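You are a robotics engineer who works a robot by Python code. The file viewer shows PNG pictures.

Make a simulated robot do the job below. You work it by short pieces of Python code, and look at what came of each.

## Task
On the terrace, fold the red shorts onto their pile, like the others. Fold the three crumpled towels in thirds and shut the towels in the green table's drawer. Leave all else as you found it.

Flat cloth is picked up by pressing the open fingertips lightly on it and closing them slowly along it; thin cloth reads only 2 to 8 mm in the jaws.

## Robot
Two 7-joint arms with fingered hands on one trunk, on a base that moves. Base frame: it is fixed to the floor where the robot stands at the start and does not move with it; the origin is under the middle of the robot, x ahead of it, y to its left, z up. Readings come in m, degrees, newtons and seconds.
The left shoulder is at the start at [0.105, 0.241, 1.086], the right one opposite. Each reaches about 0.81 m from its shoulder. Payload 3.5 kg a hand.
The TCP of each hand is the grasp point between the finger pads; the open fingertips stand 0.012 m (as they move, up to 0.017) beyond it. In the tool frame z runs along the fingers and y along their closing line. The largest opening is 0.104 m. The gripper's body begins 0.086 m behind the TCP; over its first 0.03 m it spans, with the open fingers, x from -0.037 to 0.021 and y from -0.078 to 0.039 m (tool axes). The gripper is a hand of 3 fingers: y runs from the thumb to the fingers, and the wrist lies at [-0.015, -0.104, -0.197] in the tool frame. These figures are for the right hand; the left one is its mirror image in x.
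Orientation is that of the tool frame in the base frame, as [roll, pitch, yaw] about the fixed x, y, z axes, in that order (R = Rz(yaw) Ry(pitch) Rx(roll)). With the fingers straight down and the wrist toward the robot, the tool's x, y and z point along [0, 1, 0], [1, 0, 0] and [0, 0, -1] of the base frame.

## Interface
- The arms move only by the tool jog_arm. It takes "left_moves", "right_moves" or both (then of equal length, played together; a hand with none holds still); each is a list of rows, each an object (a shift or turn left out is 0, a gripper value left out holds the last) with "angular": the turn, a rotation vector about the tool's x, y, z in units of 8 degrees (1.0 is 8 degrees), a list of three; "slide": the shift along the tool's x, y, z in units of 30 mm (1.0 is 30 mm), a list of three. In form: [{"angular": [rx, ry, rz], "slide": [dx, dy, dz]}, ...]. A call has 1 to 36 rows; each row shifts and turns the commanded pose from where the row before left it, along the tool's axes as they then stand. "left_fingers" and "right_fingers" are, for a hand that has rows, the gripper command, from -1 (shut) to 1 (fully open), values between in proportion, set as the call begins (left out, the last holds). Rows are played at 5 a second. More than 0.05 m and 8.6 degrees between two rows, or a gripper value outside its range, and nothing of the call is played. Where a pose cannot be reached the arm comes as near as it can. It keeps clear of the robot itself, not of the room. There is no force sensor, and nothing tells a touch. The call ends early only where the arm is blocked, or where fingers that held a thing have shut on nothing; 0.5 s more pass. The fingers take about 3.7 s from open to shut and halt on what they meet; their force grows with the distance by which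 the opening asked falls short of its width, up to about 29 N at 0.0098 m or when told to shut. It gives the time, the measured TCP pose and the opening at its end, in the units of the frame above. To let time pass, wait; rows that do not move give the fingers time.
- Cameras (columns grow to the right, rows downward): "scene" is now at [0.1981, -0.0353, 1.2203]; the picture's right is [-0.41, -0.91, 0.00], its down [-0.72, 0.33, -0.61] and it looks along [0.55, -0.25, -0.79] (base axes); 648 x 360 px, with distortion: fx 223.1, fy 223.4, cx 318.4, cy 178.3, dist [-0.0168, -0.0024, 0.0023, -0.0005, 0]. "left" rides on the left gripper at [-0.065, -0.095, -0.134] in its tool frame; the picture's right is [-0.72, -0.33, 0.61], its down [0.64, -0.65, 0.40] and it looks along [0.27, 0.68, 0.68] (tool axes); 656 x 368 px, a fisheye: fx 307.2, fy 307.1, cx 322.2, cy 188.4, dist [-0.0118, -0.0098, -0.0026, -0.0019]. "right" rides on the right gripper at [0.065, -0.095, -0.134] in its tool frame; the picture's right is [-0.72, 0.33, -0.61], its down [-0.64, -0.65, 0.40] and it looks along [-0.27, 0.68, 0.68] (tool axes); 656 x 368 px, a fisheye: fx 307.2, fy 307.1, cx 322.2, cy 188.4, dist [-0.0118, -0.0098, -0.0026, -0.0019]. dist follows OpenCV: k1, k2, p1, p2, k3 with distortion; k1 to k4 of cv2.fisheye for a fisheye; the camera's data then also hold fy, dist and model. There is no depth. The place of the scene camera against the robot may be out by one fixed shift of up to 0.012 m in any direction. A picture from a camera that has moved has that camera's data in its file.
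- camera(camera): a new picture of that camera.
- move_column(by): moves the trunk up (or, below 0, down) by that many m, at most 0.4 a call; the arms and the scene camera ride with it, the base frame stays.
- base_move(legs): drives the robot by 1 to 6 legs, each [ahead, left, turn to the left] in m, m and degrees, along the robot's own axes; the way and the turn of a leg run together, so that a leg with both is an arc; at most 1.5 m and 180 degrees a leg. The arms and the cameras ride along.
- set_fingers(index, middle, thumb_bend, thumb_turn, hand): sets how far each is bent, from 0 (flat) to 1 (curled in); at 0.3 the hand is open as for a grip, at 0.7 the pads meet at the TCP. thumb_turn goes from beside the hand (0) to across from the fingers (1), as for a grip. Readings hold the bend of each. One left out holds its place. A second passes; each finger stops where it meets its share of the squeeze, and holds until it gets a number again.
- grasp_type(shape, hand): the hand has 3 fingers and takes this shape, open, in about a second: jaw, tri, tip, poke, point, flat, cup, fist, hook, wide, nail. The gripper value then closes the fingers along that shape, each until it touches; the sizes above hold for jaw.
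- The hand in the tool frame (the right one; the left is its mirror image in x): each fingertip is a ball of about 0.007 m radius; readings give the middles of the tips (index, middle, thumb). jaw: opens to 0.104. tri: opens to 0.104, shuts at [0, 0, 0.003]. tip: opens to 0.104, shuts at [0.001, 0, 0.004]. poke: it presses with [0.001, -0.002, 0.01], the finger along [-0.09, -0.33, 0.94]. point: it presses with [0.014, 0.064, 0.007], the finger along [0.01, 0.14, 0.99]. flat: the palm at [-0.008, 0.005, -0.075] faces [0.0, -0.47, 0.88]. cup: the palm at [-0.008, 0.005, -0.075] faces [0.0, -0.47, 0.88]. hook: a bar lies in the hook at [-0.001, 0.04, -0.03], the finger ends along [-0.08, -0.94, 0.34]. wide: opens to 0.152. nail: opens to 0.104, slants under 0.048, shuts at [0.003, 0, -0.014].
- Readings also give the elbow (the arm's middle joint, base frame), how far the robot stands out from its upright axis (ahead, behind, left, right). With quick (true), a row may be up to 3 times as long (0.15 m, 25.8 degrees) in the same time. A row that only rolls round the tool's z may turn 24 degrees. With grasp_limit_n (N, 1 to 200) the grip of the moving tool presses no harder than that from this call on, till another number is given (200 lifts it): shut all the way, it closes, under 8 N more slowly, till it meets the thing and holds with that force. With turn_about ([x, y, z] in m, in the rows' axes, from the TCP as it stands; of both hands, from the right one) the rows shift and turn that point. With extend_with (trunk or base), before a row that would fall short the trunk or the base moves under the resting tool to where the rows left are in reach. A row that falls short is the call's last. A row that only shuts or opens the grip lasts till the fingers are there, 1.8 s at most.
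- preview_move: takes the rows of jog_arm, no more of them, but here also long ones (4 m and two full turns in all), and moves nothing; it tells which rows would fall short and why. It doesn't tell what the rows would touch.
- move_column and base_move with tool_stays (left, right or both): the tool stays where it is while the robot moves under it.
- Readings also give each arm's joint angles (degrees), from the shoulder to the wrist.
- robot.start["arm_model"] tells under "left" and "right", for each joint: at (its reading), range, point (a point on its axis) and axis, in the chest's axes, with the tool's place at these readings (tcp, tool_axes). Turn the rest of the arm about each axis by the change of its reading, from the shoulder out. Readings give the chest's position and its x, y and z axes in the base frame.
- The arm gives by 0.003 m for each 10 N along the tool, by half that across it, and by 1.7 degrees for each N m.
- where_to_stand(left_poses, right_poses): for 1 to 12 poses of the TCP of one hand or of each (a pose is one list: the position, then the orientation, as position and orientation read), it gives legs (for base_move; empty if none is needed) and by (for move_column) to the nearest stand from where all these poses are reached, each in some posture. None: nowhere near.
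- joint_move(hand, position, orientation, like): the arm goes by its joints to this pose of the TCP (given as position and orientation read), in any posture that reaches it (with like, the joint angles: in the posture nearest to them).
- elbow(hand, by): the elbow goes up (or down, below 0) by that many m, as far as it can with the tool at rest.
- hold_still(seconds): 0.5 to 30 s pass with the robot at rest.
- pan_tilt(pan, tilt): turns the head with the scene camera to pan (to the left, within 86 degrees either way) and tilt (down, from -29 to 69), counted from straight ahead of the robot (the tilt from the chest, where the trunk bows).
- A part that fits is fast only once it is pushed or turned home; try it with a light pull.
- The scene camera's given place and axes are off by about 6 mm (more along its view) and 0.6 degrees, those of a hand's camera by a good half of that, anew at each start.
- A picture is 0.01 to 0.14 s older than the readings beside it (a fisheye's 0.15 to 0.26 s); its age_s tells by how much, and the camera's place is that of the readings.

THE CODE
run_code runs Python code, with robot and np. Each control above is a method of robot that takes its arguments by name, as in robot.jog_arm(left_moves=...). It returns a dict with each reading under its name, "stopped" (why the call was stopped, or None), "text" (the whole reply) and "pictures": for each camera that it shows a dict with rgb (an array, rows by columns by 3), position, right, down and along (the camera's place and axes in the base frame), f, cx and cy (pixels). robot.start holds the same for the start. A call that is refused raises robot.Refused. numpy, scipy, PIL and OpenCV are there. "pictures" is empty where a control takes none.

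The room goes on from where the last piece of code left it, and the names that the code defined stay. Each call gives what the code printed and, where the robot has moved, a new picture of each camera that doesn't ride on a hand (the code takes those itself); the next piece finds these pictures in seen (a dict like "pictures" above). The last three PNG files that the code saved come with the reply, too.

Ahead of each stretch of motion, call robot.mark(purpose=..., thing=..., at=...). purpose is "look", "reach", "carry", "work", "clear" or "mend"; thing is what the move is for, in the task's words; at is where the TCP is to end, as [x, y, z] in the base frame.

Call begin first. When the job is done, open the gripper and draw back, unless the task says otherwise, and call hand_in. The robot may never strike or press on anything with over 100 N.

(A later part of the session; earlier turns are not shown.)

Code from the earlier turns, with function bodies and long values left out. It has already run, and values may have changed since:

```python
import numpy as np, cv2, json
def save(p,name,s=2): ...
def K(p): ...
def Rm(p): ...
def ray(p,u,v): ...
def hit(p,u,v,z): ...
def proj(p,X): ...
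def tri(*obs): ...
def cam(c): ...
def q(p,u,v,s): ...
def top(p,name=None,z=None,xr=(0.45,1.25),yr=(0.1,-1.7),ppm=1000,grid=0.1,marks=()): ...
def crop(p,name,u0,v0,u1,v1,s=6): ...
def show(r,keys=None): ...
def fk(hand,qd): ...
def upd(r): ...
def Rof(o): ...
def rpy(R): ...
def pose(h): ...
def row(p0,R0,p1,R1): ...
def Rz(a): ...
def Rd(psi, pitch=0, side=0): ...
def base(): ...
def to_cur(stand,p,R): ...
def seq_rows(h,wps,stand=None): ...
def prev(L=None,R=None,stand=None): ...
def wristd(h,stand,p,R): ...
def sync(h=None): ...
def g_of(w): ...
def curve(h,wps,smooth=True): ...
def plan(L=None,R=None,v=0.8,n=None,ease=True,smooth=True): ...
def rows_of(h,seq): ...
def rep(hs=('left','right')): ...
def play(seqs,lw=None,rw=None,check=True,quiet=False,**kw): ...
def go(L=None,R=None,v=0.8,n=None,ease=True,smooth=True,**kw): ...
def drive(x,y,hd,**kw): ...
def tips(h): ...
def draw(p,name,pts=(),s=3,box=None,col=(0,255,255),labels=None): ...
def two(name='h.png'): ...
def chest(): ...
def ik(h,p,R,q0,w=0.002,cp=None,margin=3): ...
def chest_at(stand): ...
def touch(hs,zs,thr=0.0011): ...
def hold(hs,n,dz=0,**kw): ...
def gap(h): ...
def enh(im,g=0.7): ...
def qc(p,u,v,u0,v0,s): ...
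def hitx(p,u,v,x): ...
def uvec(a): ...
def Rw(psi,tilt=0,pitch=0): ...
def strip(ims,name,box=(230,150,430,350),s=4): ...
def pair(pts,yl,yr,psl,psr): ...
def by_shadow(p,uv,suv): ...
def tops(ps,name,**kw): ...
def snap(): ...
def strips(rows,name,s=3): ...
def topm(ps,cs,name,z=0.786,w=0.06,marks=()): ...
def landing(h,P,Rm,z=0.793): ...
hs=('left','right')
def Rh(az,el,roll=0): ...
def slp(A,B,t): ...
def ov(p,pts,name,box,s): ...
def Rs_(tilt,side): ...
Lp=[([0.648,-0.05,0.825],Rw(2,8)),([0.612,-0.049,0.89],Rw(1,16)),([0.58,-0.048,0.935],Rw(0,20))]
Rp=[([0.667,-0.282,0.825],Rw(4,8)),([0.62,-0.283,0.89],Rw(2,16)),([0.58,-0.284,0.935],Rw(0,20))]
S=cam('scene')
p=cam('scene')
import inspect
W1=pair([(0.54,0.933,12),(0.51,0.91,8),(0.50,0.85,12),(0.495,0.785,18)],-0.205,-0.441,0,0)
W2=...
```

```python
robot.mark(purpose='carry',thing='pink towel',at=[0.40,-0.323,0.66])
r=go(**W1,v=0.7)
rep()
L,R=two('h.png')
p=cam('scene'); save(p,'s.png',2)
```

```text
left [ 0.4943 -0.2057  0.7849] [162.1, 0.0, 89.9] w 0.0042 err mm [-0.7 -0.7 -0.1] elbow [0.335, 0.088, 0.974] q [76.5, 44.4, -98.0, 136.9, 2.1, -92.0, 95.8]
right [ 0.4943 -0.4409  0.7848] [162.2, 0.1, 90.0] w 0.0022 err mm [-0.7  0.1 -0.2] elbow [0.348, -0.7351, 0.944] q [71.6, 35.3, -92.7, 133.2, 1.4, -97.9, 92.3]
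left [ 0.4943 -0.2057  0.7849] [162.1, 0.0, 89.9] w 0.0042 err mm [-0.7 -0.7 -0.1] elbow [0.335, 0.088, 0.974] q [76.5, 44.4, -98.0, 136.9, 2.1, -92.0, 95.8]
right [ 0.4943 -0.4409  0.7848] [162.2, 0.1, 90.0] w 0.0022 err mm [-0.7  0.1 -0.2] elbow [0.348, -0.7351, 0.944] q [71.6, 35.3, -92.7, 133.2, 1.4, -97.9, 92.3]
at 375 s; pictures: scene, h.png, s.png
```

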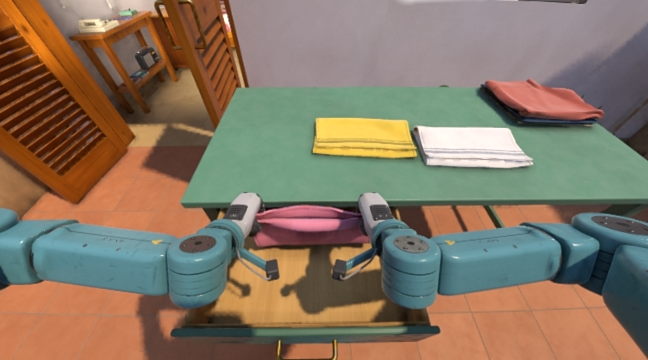

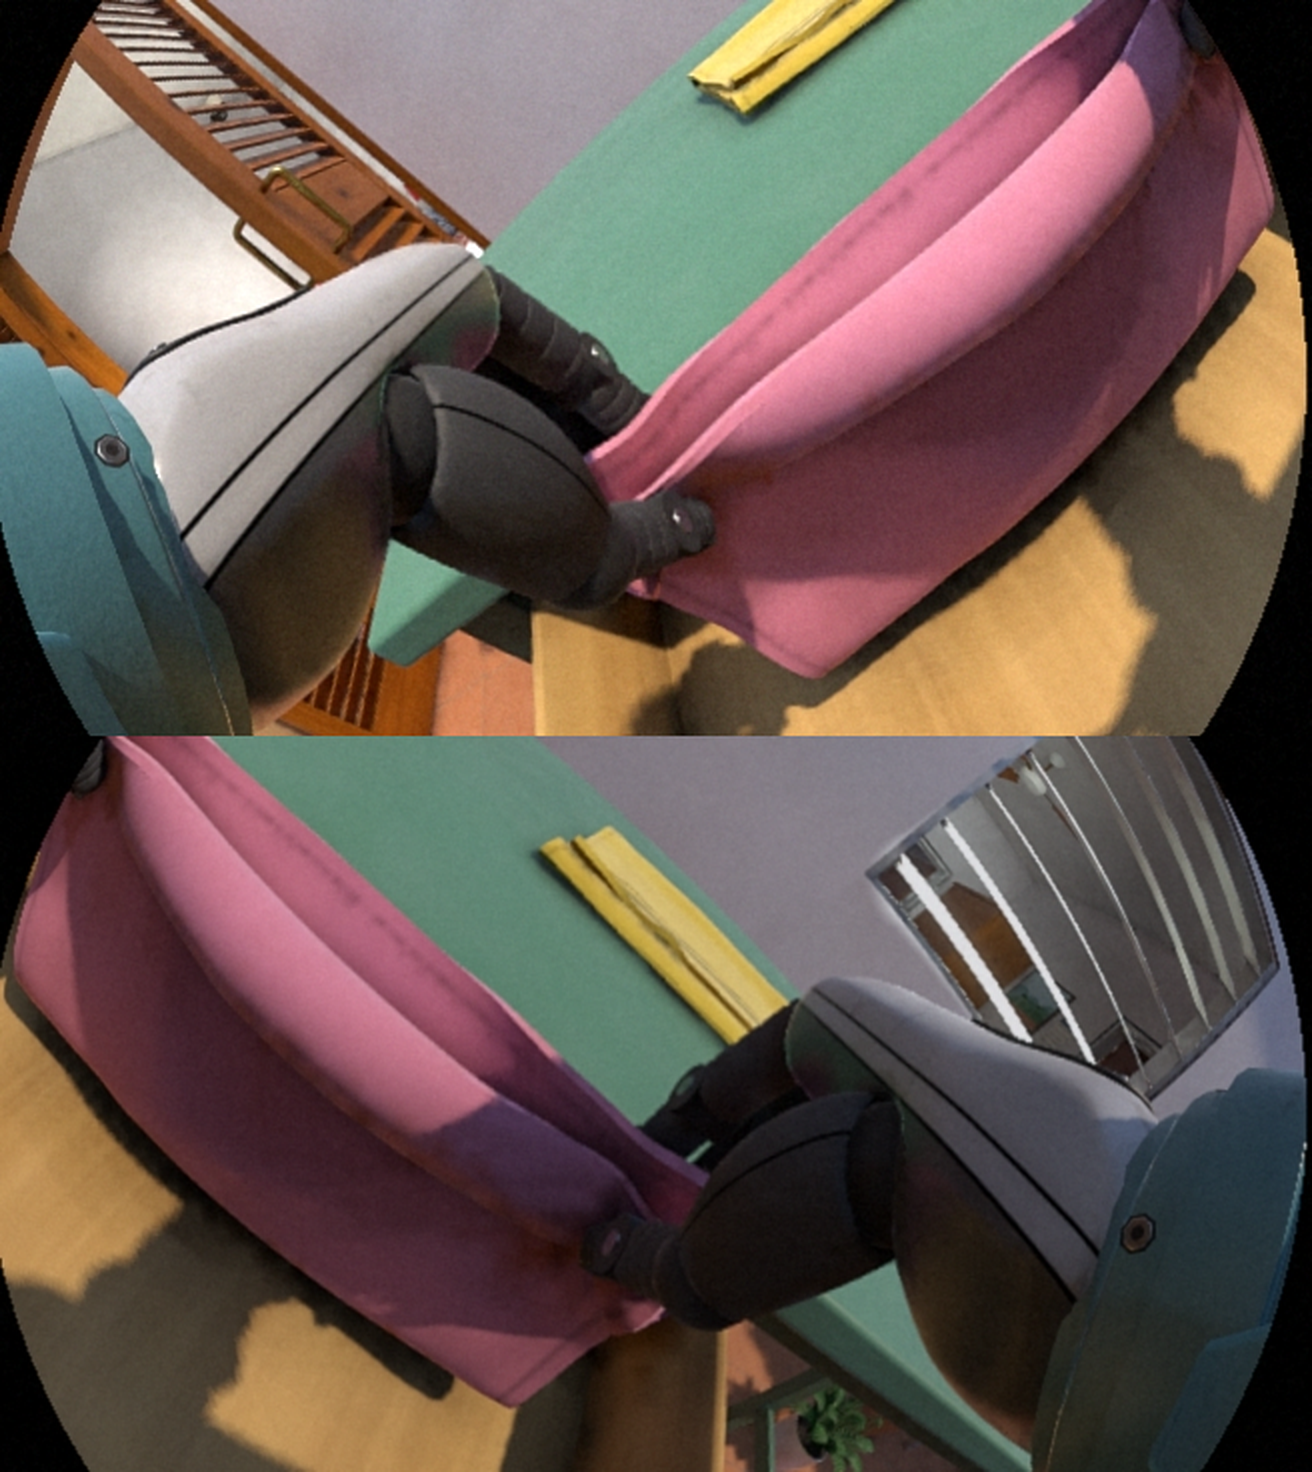

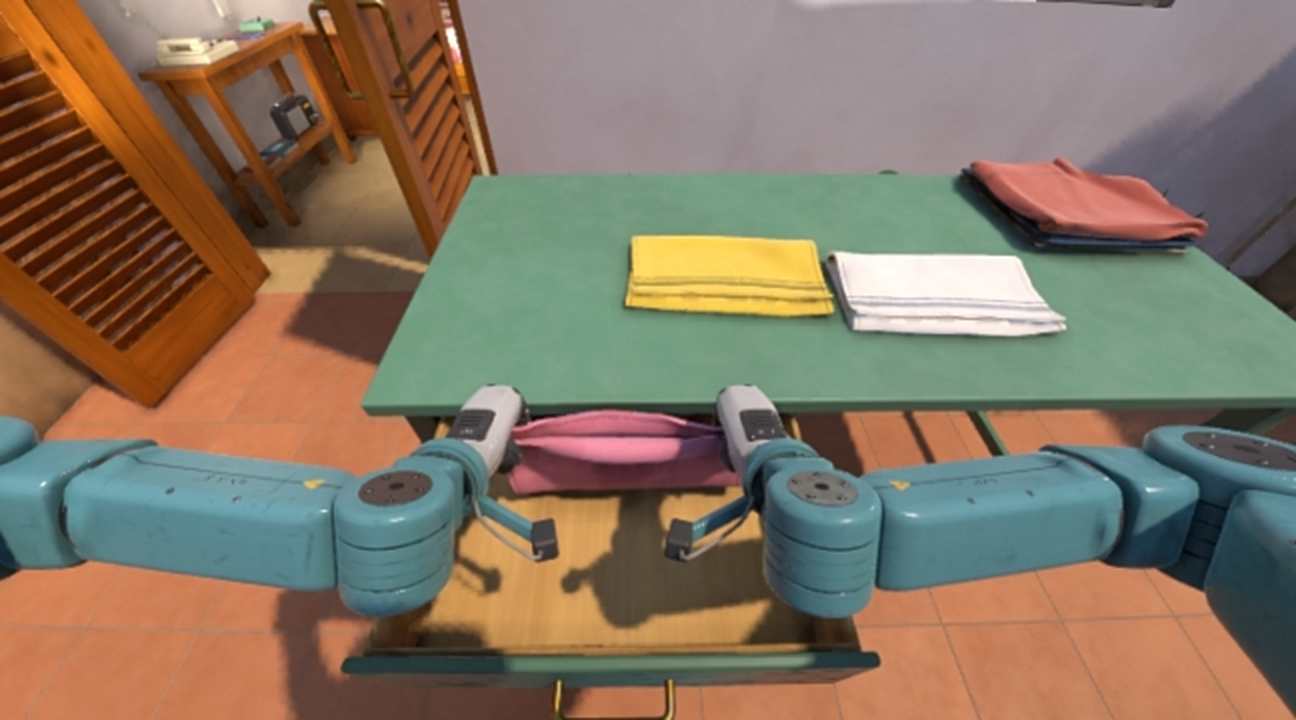

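```python
W=pair([(0.488,0.76,20),(0.465,0.73,20),(0.435,0.70,14),(0.41,0.672,6)],-0.205,-0.441,0,0)
r=go(**W,v=0.5)
L,R=two('h.png')
p=cam('scene'); save(p,'s.png',2)
```

```text
left [ 0.4098 -0.2054  0.6719] [173.9, 0.0, 89.9] w 0.0035 err mm [-0.2 -0.4 -0.1] elbow [0.307, 0.081, 0.924] q [64.0, 42.6, -106.7, 131.8, -4.4, -88.8, 102.3]
right [ 0.4098 -0.4412  0.6724] [173.9, 0.2, 90.2] w 0.0022 err mm [-0.2 -0.2  0.4] elbow [0.309, -0.733, 0.893] q [58.6, 34.7, -100.4, 128.4, -4.3, -93.9, 98.0]
at 378 s; pictures: scene, h.png, s.png
```

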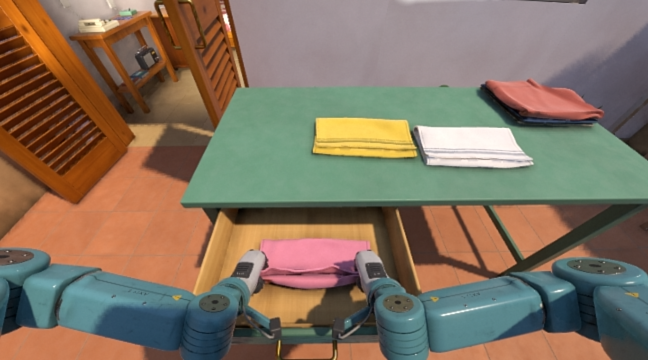

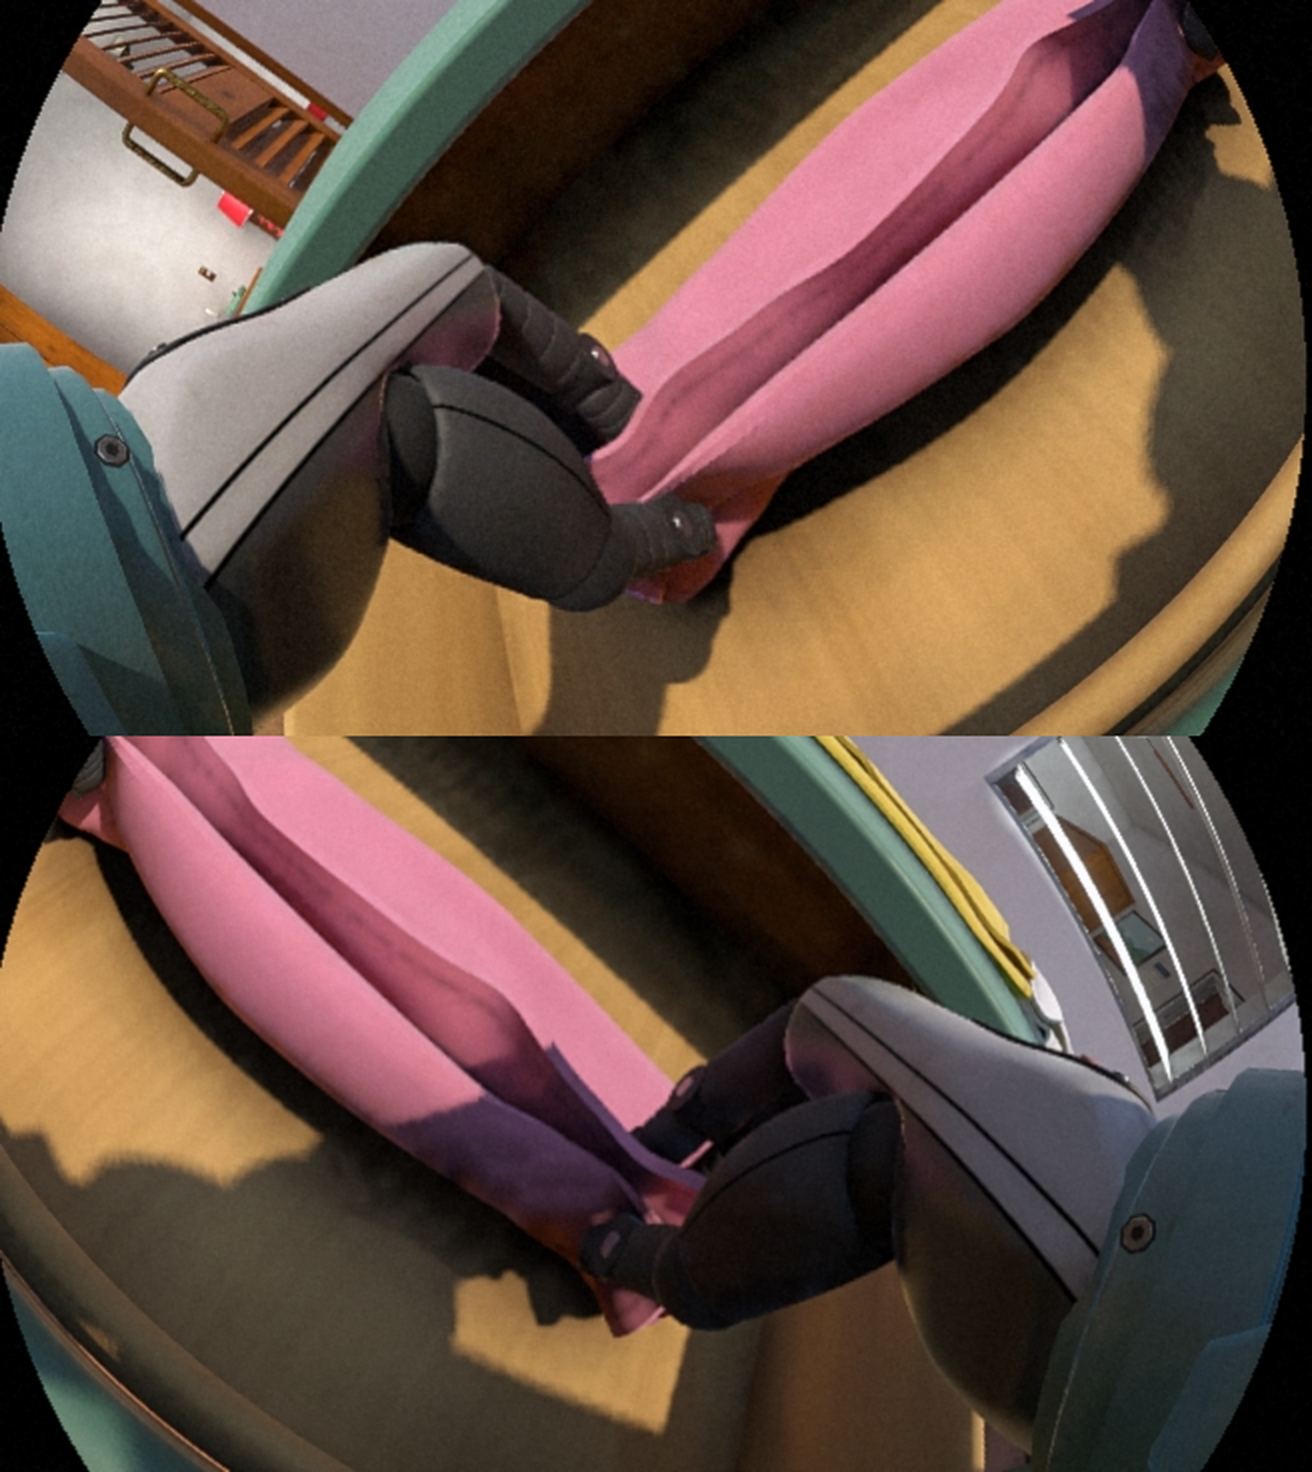

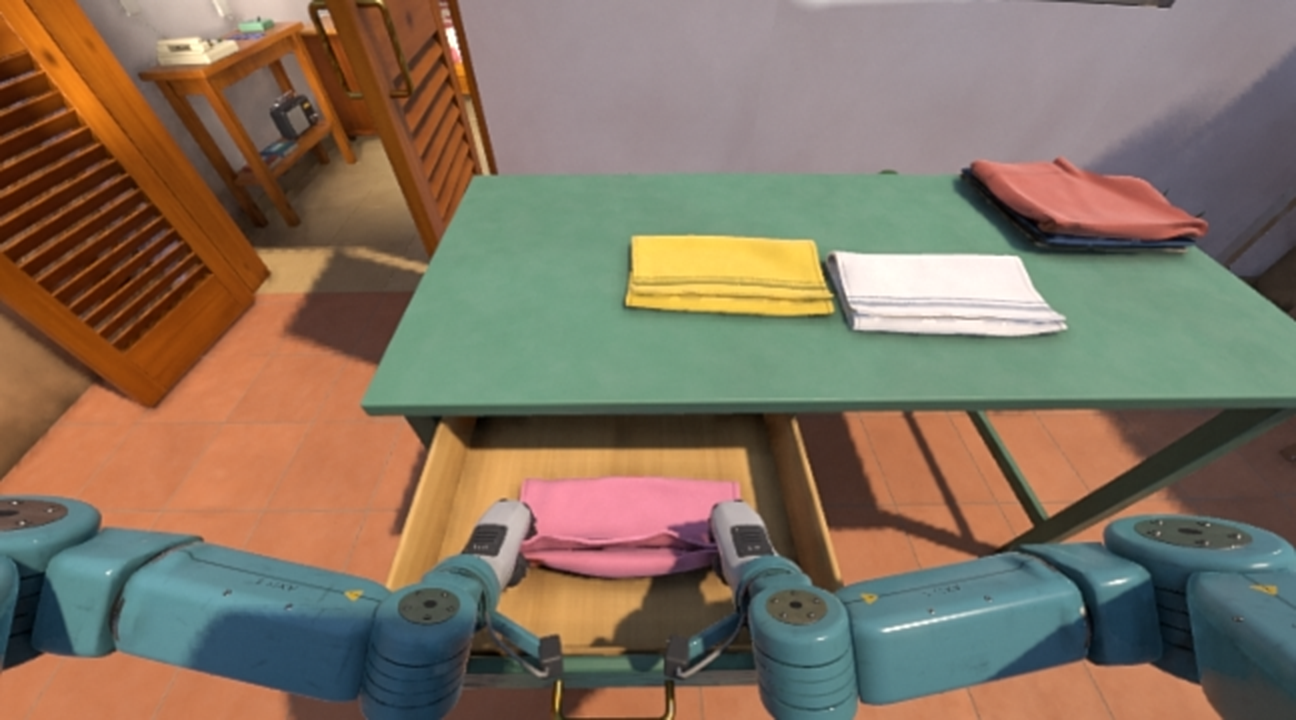

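```python
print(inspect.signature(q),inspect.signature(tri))
def t2(uL,vL,uR,vR):
    return tri(q(L,uL,vL,2),q(R,uR,vR-736,2))
print(t2(1120,268,322,1138)); print(t2(1168,510,80,1185)); print(t2(1168,355,232,1185))
tops([L,R],'t.png',z=0.635,xr=(0.26,0.66),yr=(-0.6,-0.05),ppm=1500,grid=0.05)
print(tips('left'),tips('right'))
```

```text
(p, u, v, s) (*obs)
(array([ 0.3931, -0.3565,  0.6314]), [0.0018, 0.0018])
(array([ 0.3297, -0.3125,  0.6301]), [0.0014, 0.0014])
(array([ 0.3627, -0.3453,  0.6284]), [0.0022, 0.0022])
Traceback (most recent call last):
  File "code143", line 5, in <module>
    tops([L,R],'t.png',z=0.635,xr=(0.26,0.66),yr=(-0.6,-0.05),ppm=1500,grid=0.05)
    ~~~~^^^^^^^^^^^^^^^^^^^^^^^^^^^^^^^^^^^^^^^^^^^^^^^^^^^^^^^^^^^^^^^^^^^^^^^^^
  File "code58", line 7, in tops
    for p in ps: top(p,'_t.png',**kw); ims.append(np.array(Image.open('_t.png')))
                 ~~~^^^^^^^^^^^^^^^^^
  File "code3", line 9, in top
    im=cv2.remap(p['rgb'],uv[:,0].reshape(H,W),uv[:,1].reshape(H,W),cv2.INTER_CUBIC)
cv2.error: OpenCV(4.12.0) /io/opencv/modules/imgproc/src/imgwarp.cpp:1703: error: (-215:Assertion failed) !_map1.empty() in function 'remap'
at 378 s; pictures: none, as the robot has not moved
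```

```python
ZF=0.630
W=pair([(0.40,0.661,2)],-0.205,-0.441,0,0)
r=go(**W,n=3)
robot.mark(purpose='clear',thing='pink towel',at=[0.372,-0.323,0.667])
hold(hs,4,lw=0.045,rw=0.045)
W=pair([(0.386,0.663,-4),(0.372,0.666,-10)],-0.205,-0.441,0,0)
r=go(**W,n=5)
L,R=two('h.png')
p=cam('scene'); save(p,'s.png',2)
```

```text
left [ 0.3995 -0.2054  0.6609] [177.7, 0.1, 89.9] w 0.0033 err mm [-0.5 -0.4 -0.1] elbow [0.305, 0.081, 0.923] q [63.4, 42.7, -106.1, 130.9, -0.8, -87.0, 101.8]
right [ 0.3989 -0.4407  0.6608] [177.7, 0.1, 90.2] w 0.0022 err mm [-1.1  0.3 -0.2] elbow [0.309, -0.732, 0.893] q [58.5, 34.6, -100.6, 127.5, -0.7, -92.5, 98.4]
left [ 0.3995 -0.2053  0.6605] [177.8, 0.1, 89.9] w 0.0462 err mm [-0.5 -0.3 -0.5] elbow [0.305, 0.081, 0.923] q [63.4, 42.7, -106.1, 130.8, -0.8, -87.0, 101.8]
right [ 0.3988 -0.4408  0.6608] [177.8, 0.1, 90.2] w 0.0458 err mm [-1.2  0.2 -0.2] elbow [0.309, -0.732, 0.893] q [58.5, 34.6, -100.6, 127.5, -0.6, -92.5, 98.4]
left [ 0.371  -0.205   0.6654] [-170.1, 0.1, 89.9] w 0.0462 err mm [-1.   0.  -0.6] elbow [0.309, 0.085, 0.932] q [65.1, 43.8, -102.0, 133.1, 15.6, -86.2, 98.0]
right [ 0.3709 -0.4414  0.6657] [-170.0, 0.0, 90.2] w 0.0458 err mm [-1.1 -0.4 -0.3] elbow [0.312, -0.736, 0.898] q [59.1, 35.4, -95.2, 129.7, 15.3, -92.7, 95.0]
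at 382 s; pictures: scene, h.png, s.png
```

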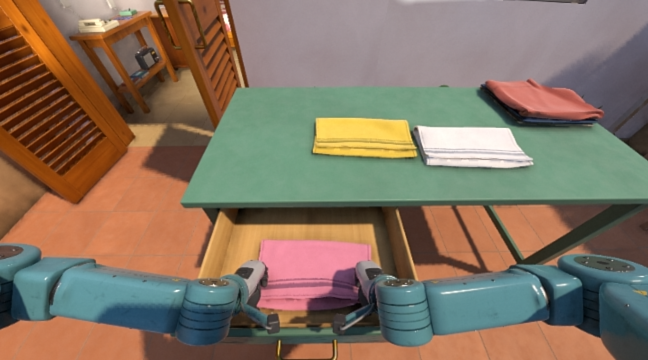

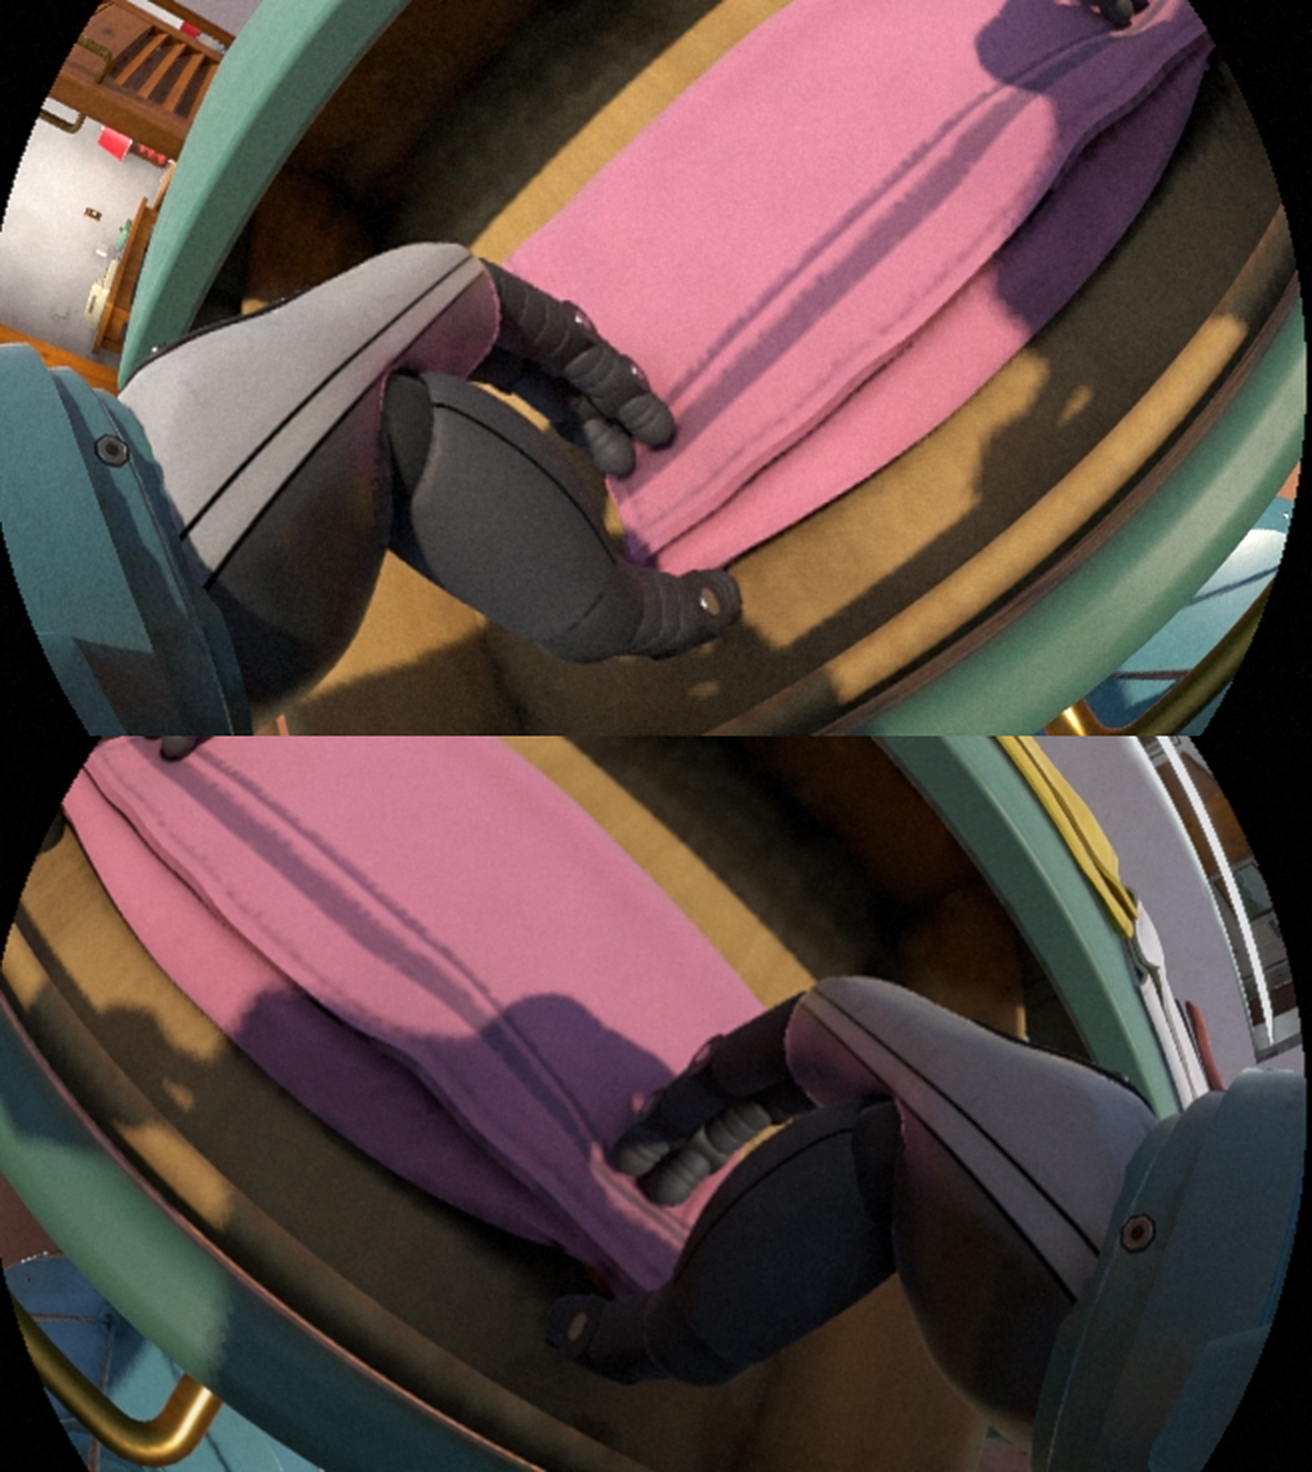

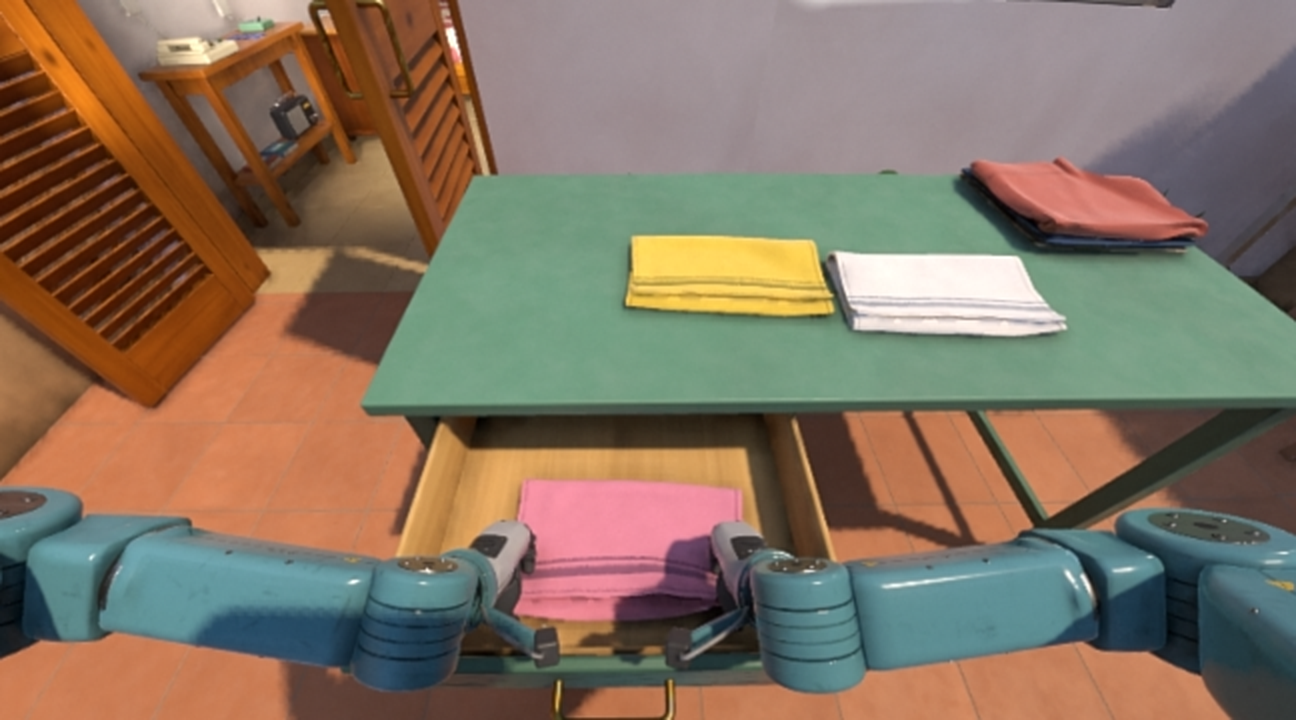

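```python
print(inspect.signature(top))
top(p,'t.png',z=0.795,xr=(0.95,0.6),yr=(-0.25,-1.0),ppm=1700,grid=0.05)
crop(p,'c.png',300,105,545,180,6)
```

```text
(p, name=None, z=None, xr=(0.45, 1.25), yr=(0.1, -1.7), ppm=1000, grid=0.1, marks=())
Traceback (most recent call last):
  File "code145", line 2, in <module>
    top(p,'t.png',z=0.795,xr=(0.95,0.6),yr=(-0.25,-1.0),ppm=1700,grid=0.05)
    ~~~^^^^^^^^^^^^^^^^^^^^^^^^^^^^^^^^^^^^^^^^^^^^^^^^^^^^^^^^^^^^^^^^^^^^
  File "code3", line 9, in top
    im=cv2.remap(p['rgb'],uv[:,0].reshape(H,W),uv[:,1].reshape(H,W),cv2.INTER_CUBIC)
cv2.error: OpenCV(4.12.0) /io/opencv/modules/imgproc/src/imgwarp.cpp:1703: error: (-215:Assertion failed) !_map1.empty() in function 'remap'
at 382 s; pictures: none, as the robot has not moved
```

```python
top(p,'t.png',z=0.795,xr=(0.6,0.95),yr=(-0.25,-1.0),ppm=1700,grid=0.05)
crop(p,'c.png',300,105,545,180,6)
```

```text
at 382 s; pictures: t.png, c.png
```

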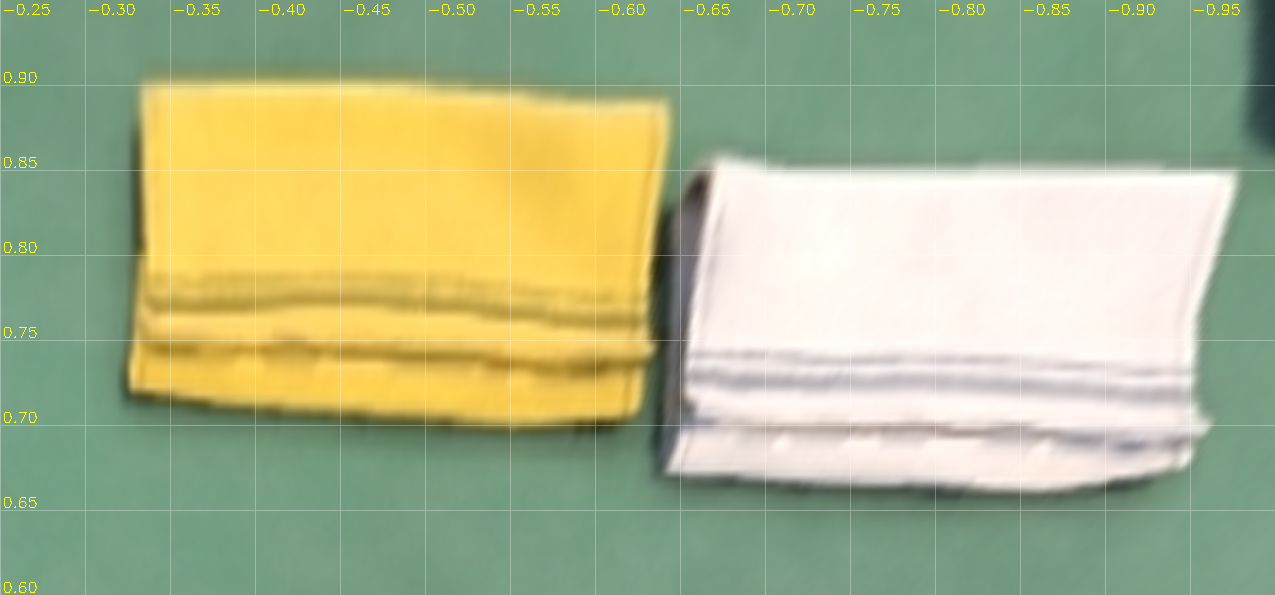

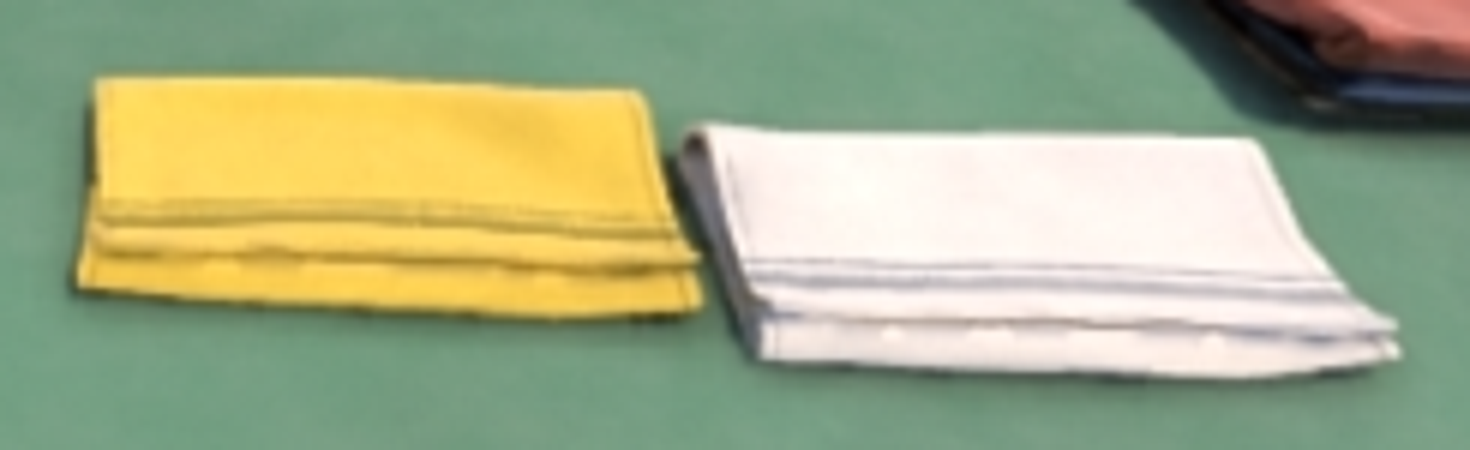

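```python
RY=Rd(-2.5,4)
Lp=[((0.38,-0.205,0.70),Rw(0,-9)),((0.43,-0.215,0.79),Rw(0,-4)),((0.53,-0.26,0.845),Rw(0,2)),((0.66,-0.33,0.855),RY),((0.738,-0.36,0.83),RY)]
Rp=[((0.38,-0.441,0.70),Rw(0,-9)),((0.43,-0.45,0.79),Rw(0,-4)),((0.53,-0.495,0.845),Rw(0,2)),((0.655,-0.565,0.855),RY),((0.728,-0.593,0.83),RY)]
print(prev(Lp+[((0.738,-0.36,0.79),RY)],Rp+[((0.728,-0.593,0.79),RY)]))
```

```text
every row is in reach
at 382 s; pictures: scene
```

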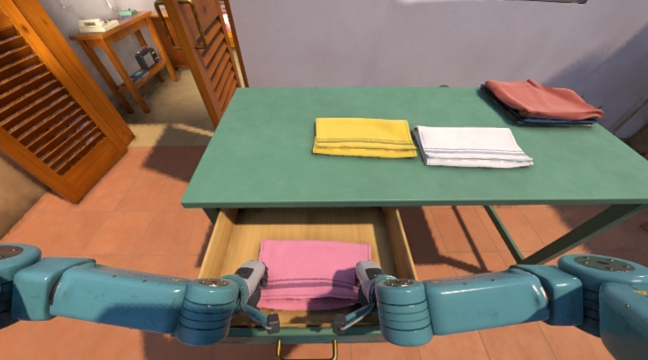

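```python
robot.mark(purpose='reach',thing='yellow towel',at=[0.733,-0.476,0.795])
r=go(L=Lp,R=Rp,v=0.85,lw=0.064,rw=0.064)
L,R=two('h.png')
p=cam('scene'); save(p,'s.png',2)
PL=landing('left',np.array([0.738,-0.36,0.795]),RY); PR=landing('right',np.array([0.728,-0.593,0.795]),RY)
print(PL,PR)
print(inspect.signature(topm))
```

```text
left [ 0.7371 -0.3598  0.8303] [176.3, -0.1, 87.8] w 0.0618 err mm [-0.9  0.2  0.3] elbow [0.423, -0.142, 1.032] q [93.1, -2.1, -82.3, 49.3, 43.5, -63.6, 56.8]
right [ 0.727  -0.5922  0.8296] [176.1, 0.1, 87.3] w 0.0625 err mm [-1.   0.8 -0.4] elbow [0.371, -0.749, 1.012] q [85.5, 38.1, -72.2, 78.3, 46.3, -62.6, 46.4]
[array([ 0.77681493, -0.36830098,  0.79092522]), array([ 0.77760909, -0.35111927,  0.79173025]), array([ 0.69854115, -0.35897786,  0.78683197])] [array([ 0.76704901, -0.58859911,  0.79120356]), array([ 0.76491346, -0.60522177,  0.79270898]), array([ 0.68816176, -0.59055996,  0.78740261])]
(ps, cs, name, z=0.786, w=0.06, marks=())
at 386 s; pictures: scene, h.png, s.png
```

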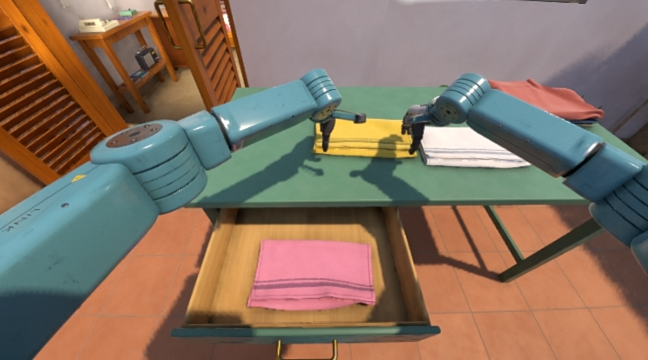

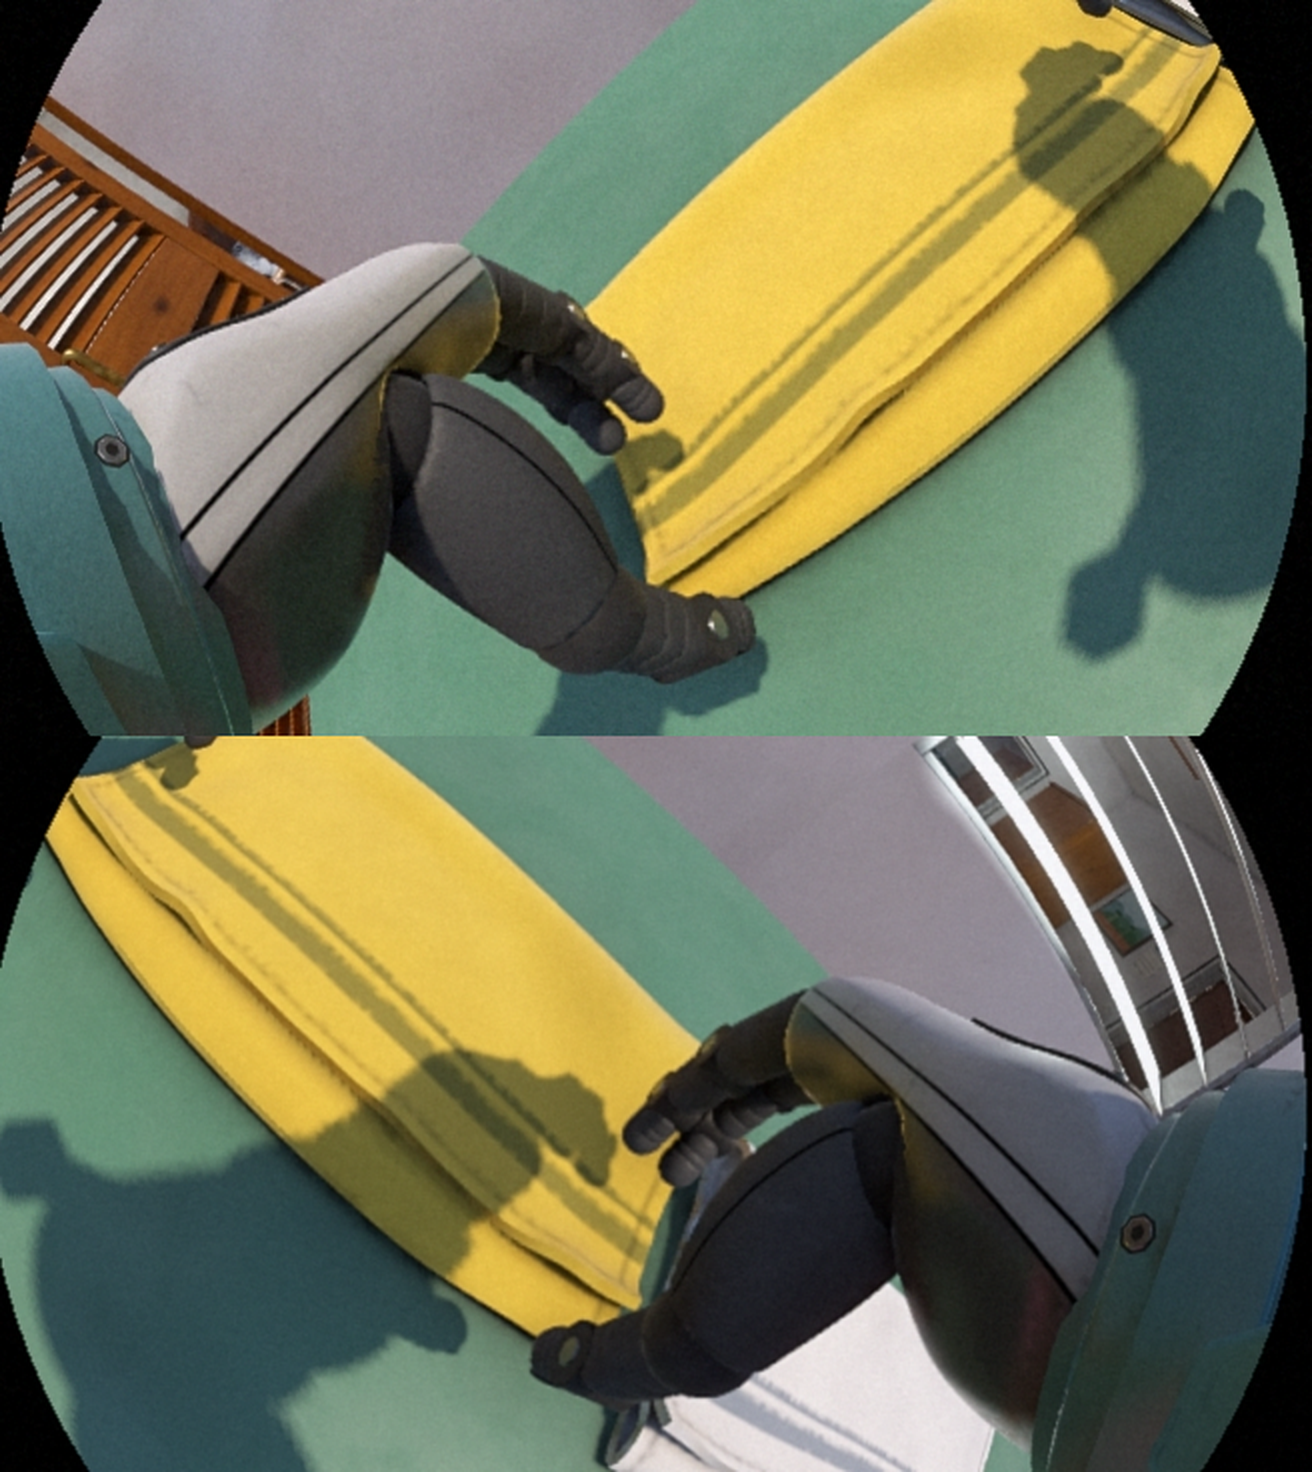

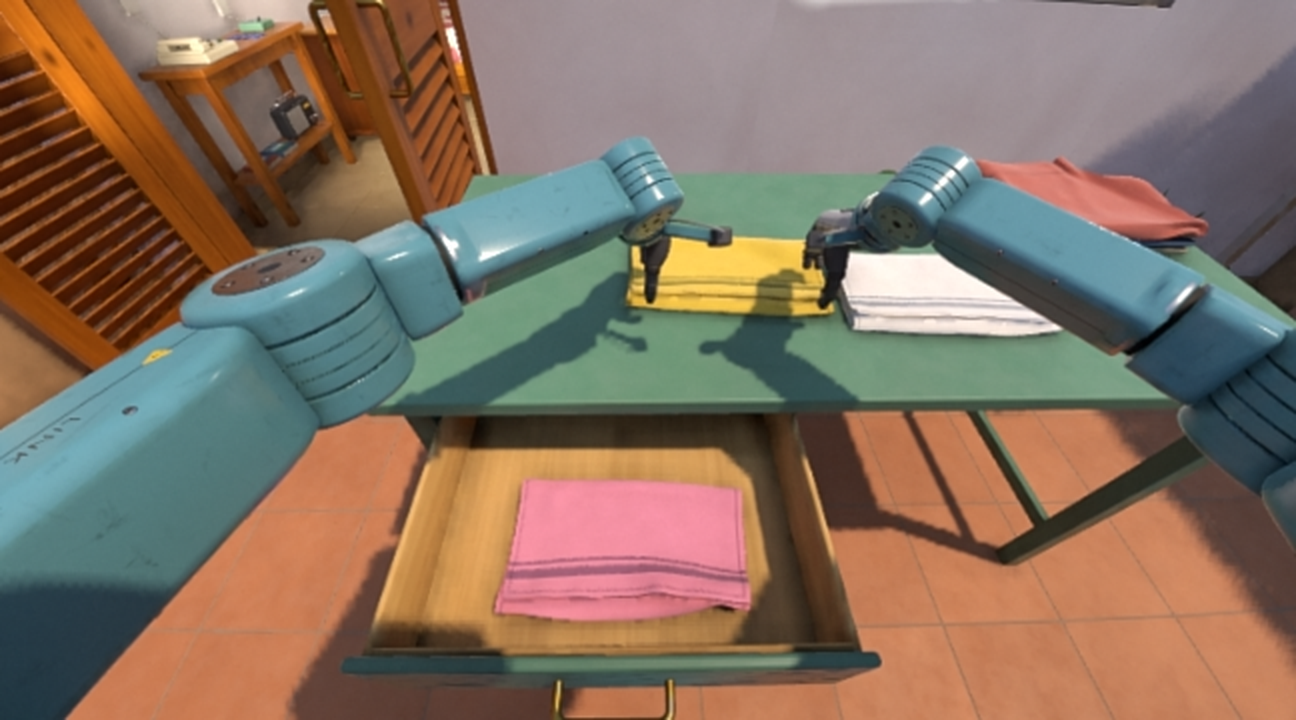

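```python
topm([L,R],[np.array([0.738,-0.36,0.795]),np.array([0.728,-0.593,0.795])],'m.png',z=0.793,w=0.075,marks=PL+PR)
top(p,'t.png',z=0.645,xr=(0.28,0.58),yr=(-0.08,-0.56),ppm=2000,grid=0.05)
```

```text
at 386 s; pictures: m.png, t.png
```

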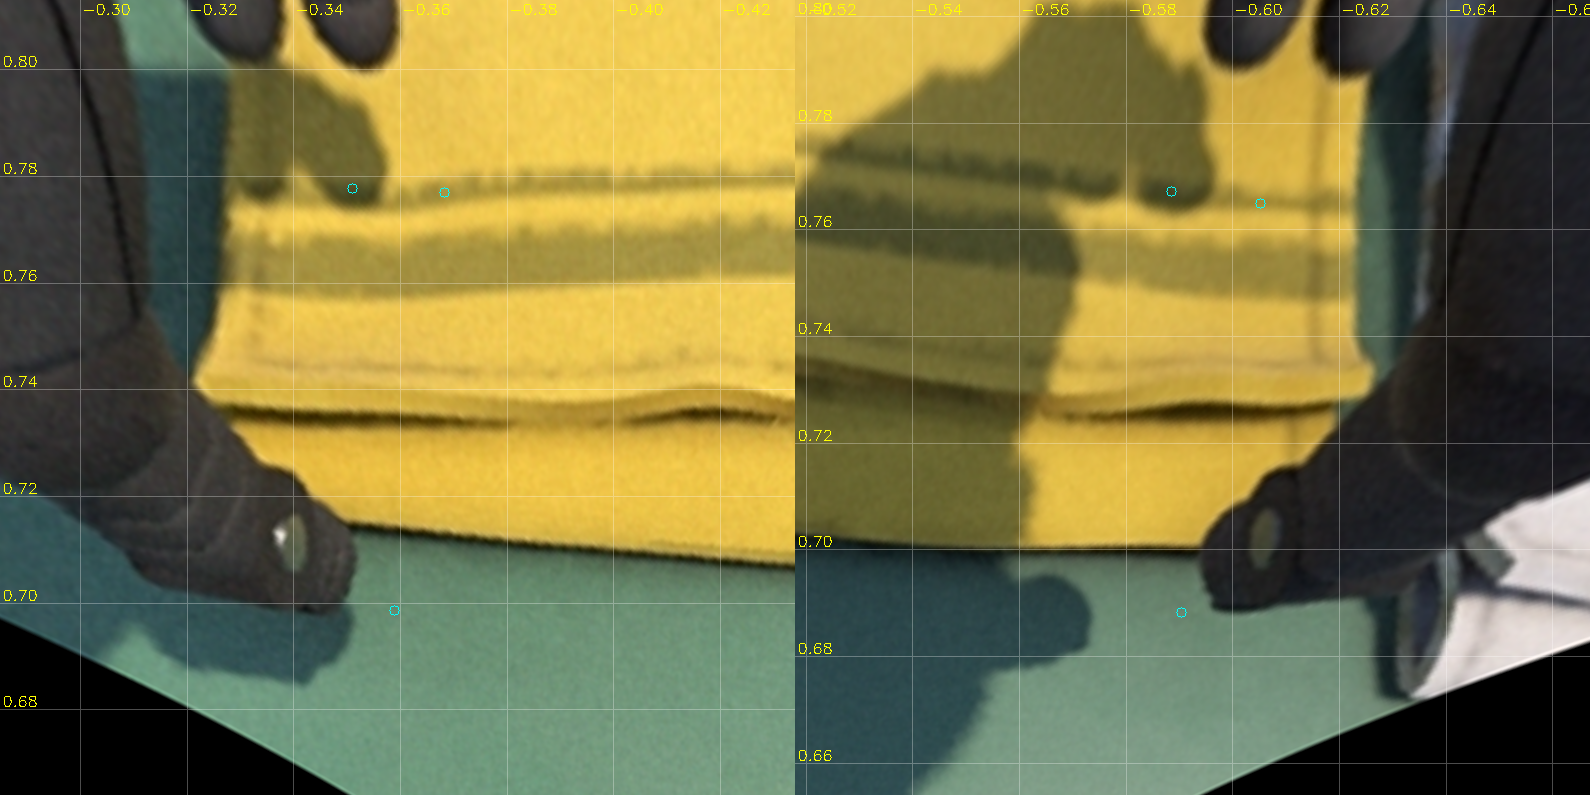

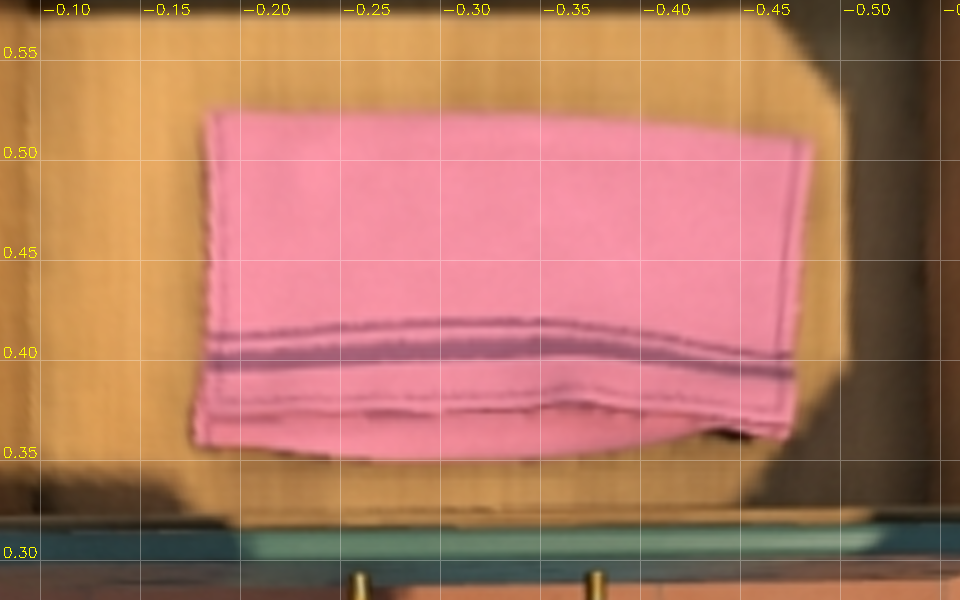

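```python
r=go(L=[((0.744,-0.358,0.812),RY),((0.745,-0.358,0.796),RY)],R=[((0.732,-0.592,0.812),RY),((0.733,-0.592,0.796),RY)],n=6,lw=0.073,rw=0.073)
print(tips('left'),tips('right'))
L,R=two('h.png')
```

```text
left [ 0.7445 -0.358   0.7979] [175.9, -0.1, 87.8] w 0.0711 err mm [-0.5  0.   1.9] elbow [0.418, -0.155, 1.017] q [90.0, -4.5, -82.8, 42.6, 41.7, -58.3, 55.5]
right [ 0.7318 -0.5916  0.7978] [175.8, 0.1, 87.2] w 0.0711 err mm [-1.2  0.4  1.8] elbow [0.371, -0.741, 0.998] q [82.4, 36.4, -72.6, 74.7, 43.6, -58.6, 46.8]
[[ 0.78727022 -0.36604686  0.79736528]
 [ 0.78776457 -0.34854997  0.79567873]
 [ 0.69930946 -0.35565207  0.79134922]] [[ 0.77542799 -0.5872271   0.79716275]
 [ 0.7745439  -0.60470405  0.79759222]
 [ 0.68843985 -0.58949139  0.79090211]]
at 387 s; pictures: scene, h.png
```

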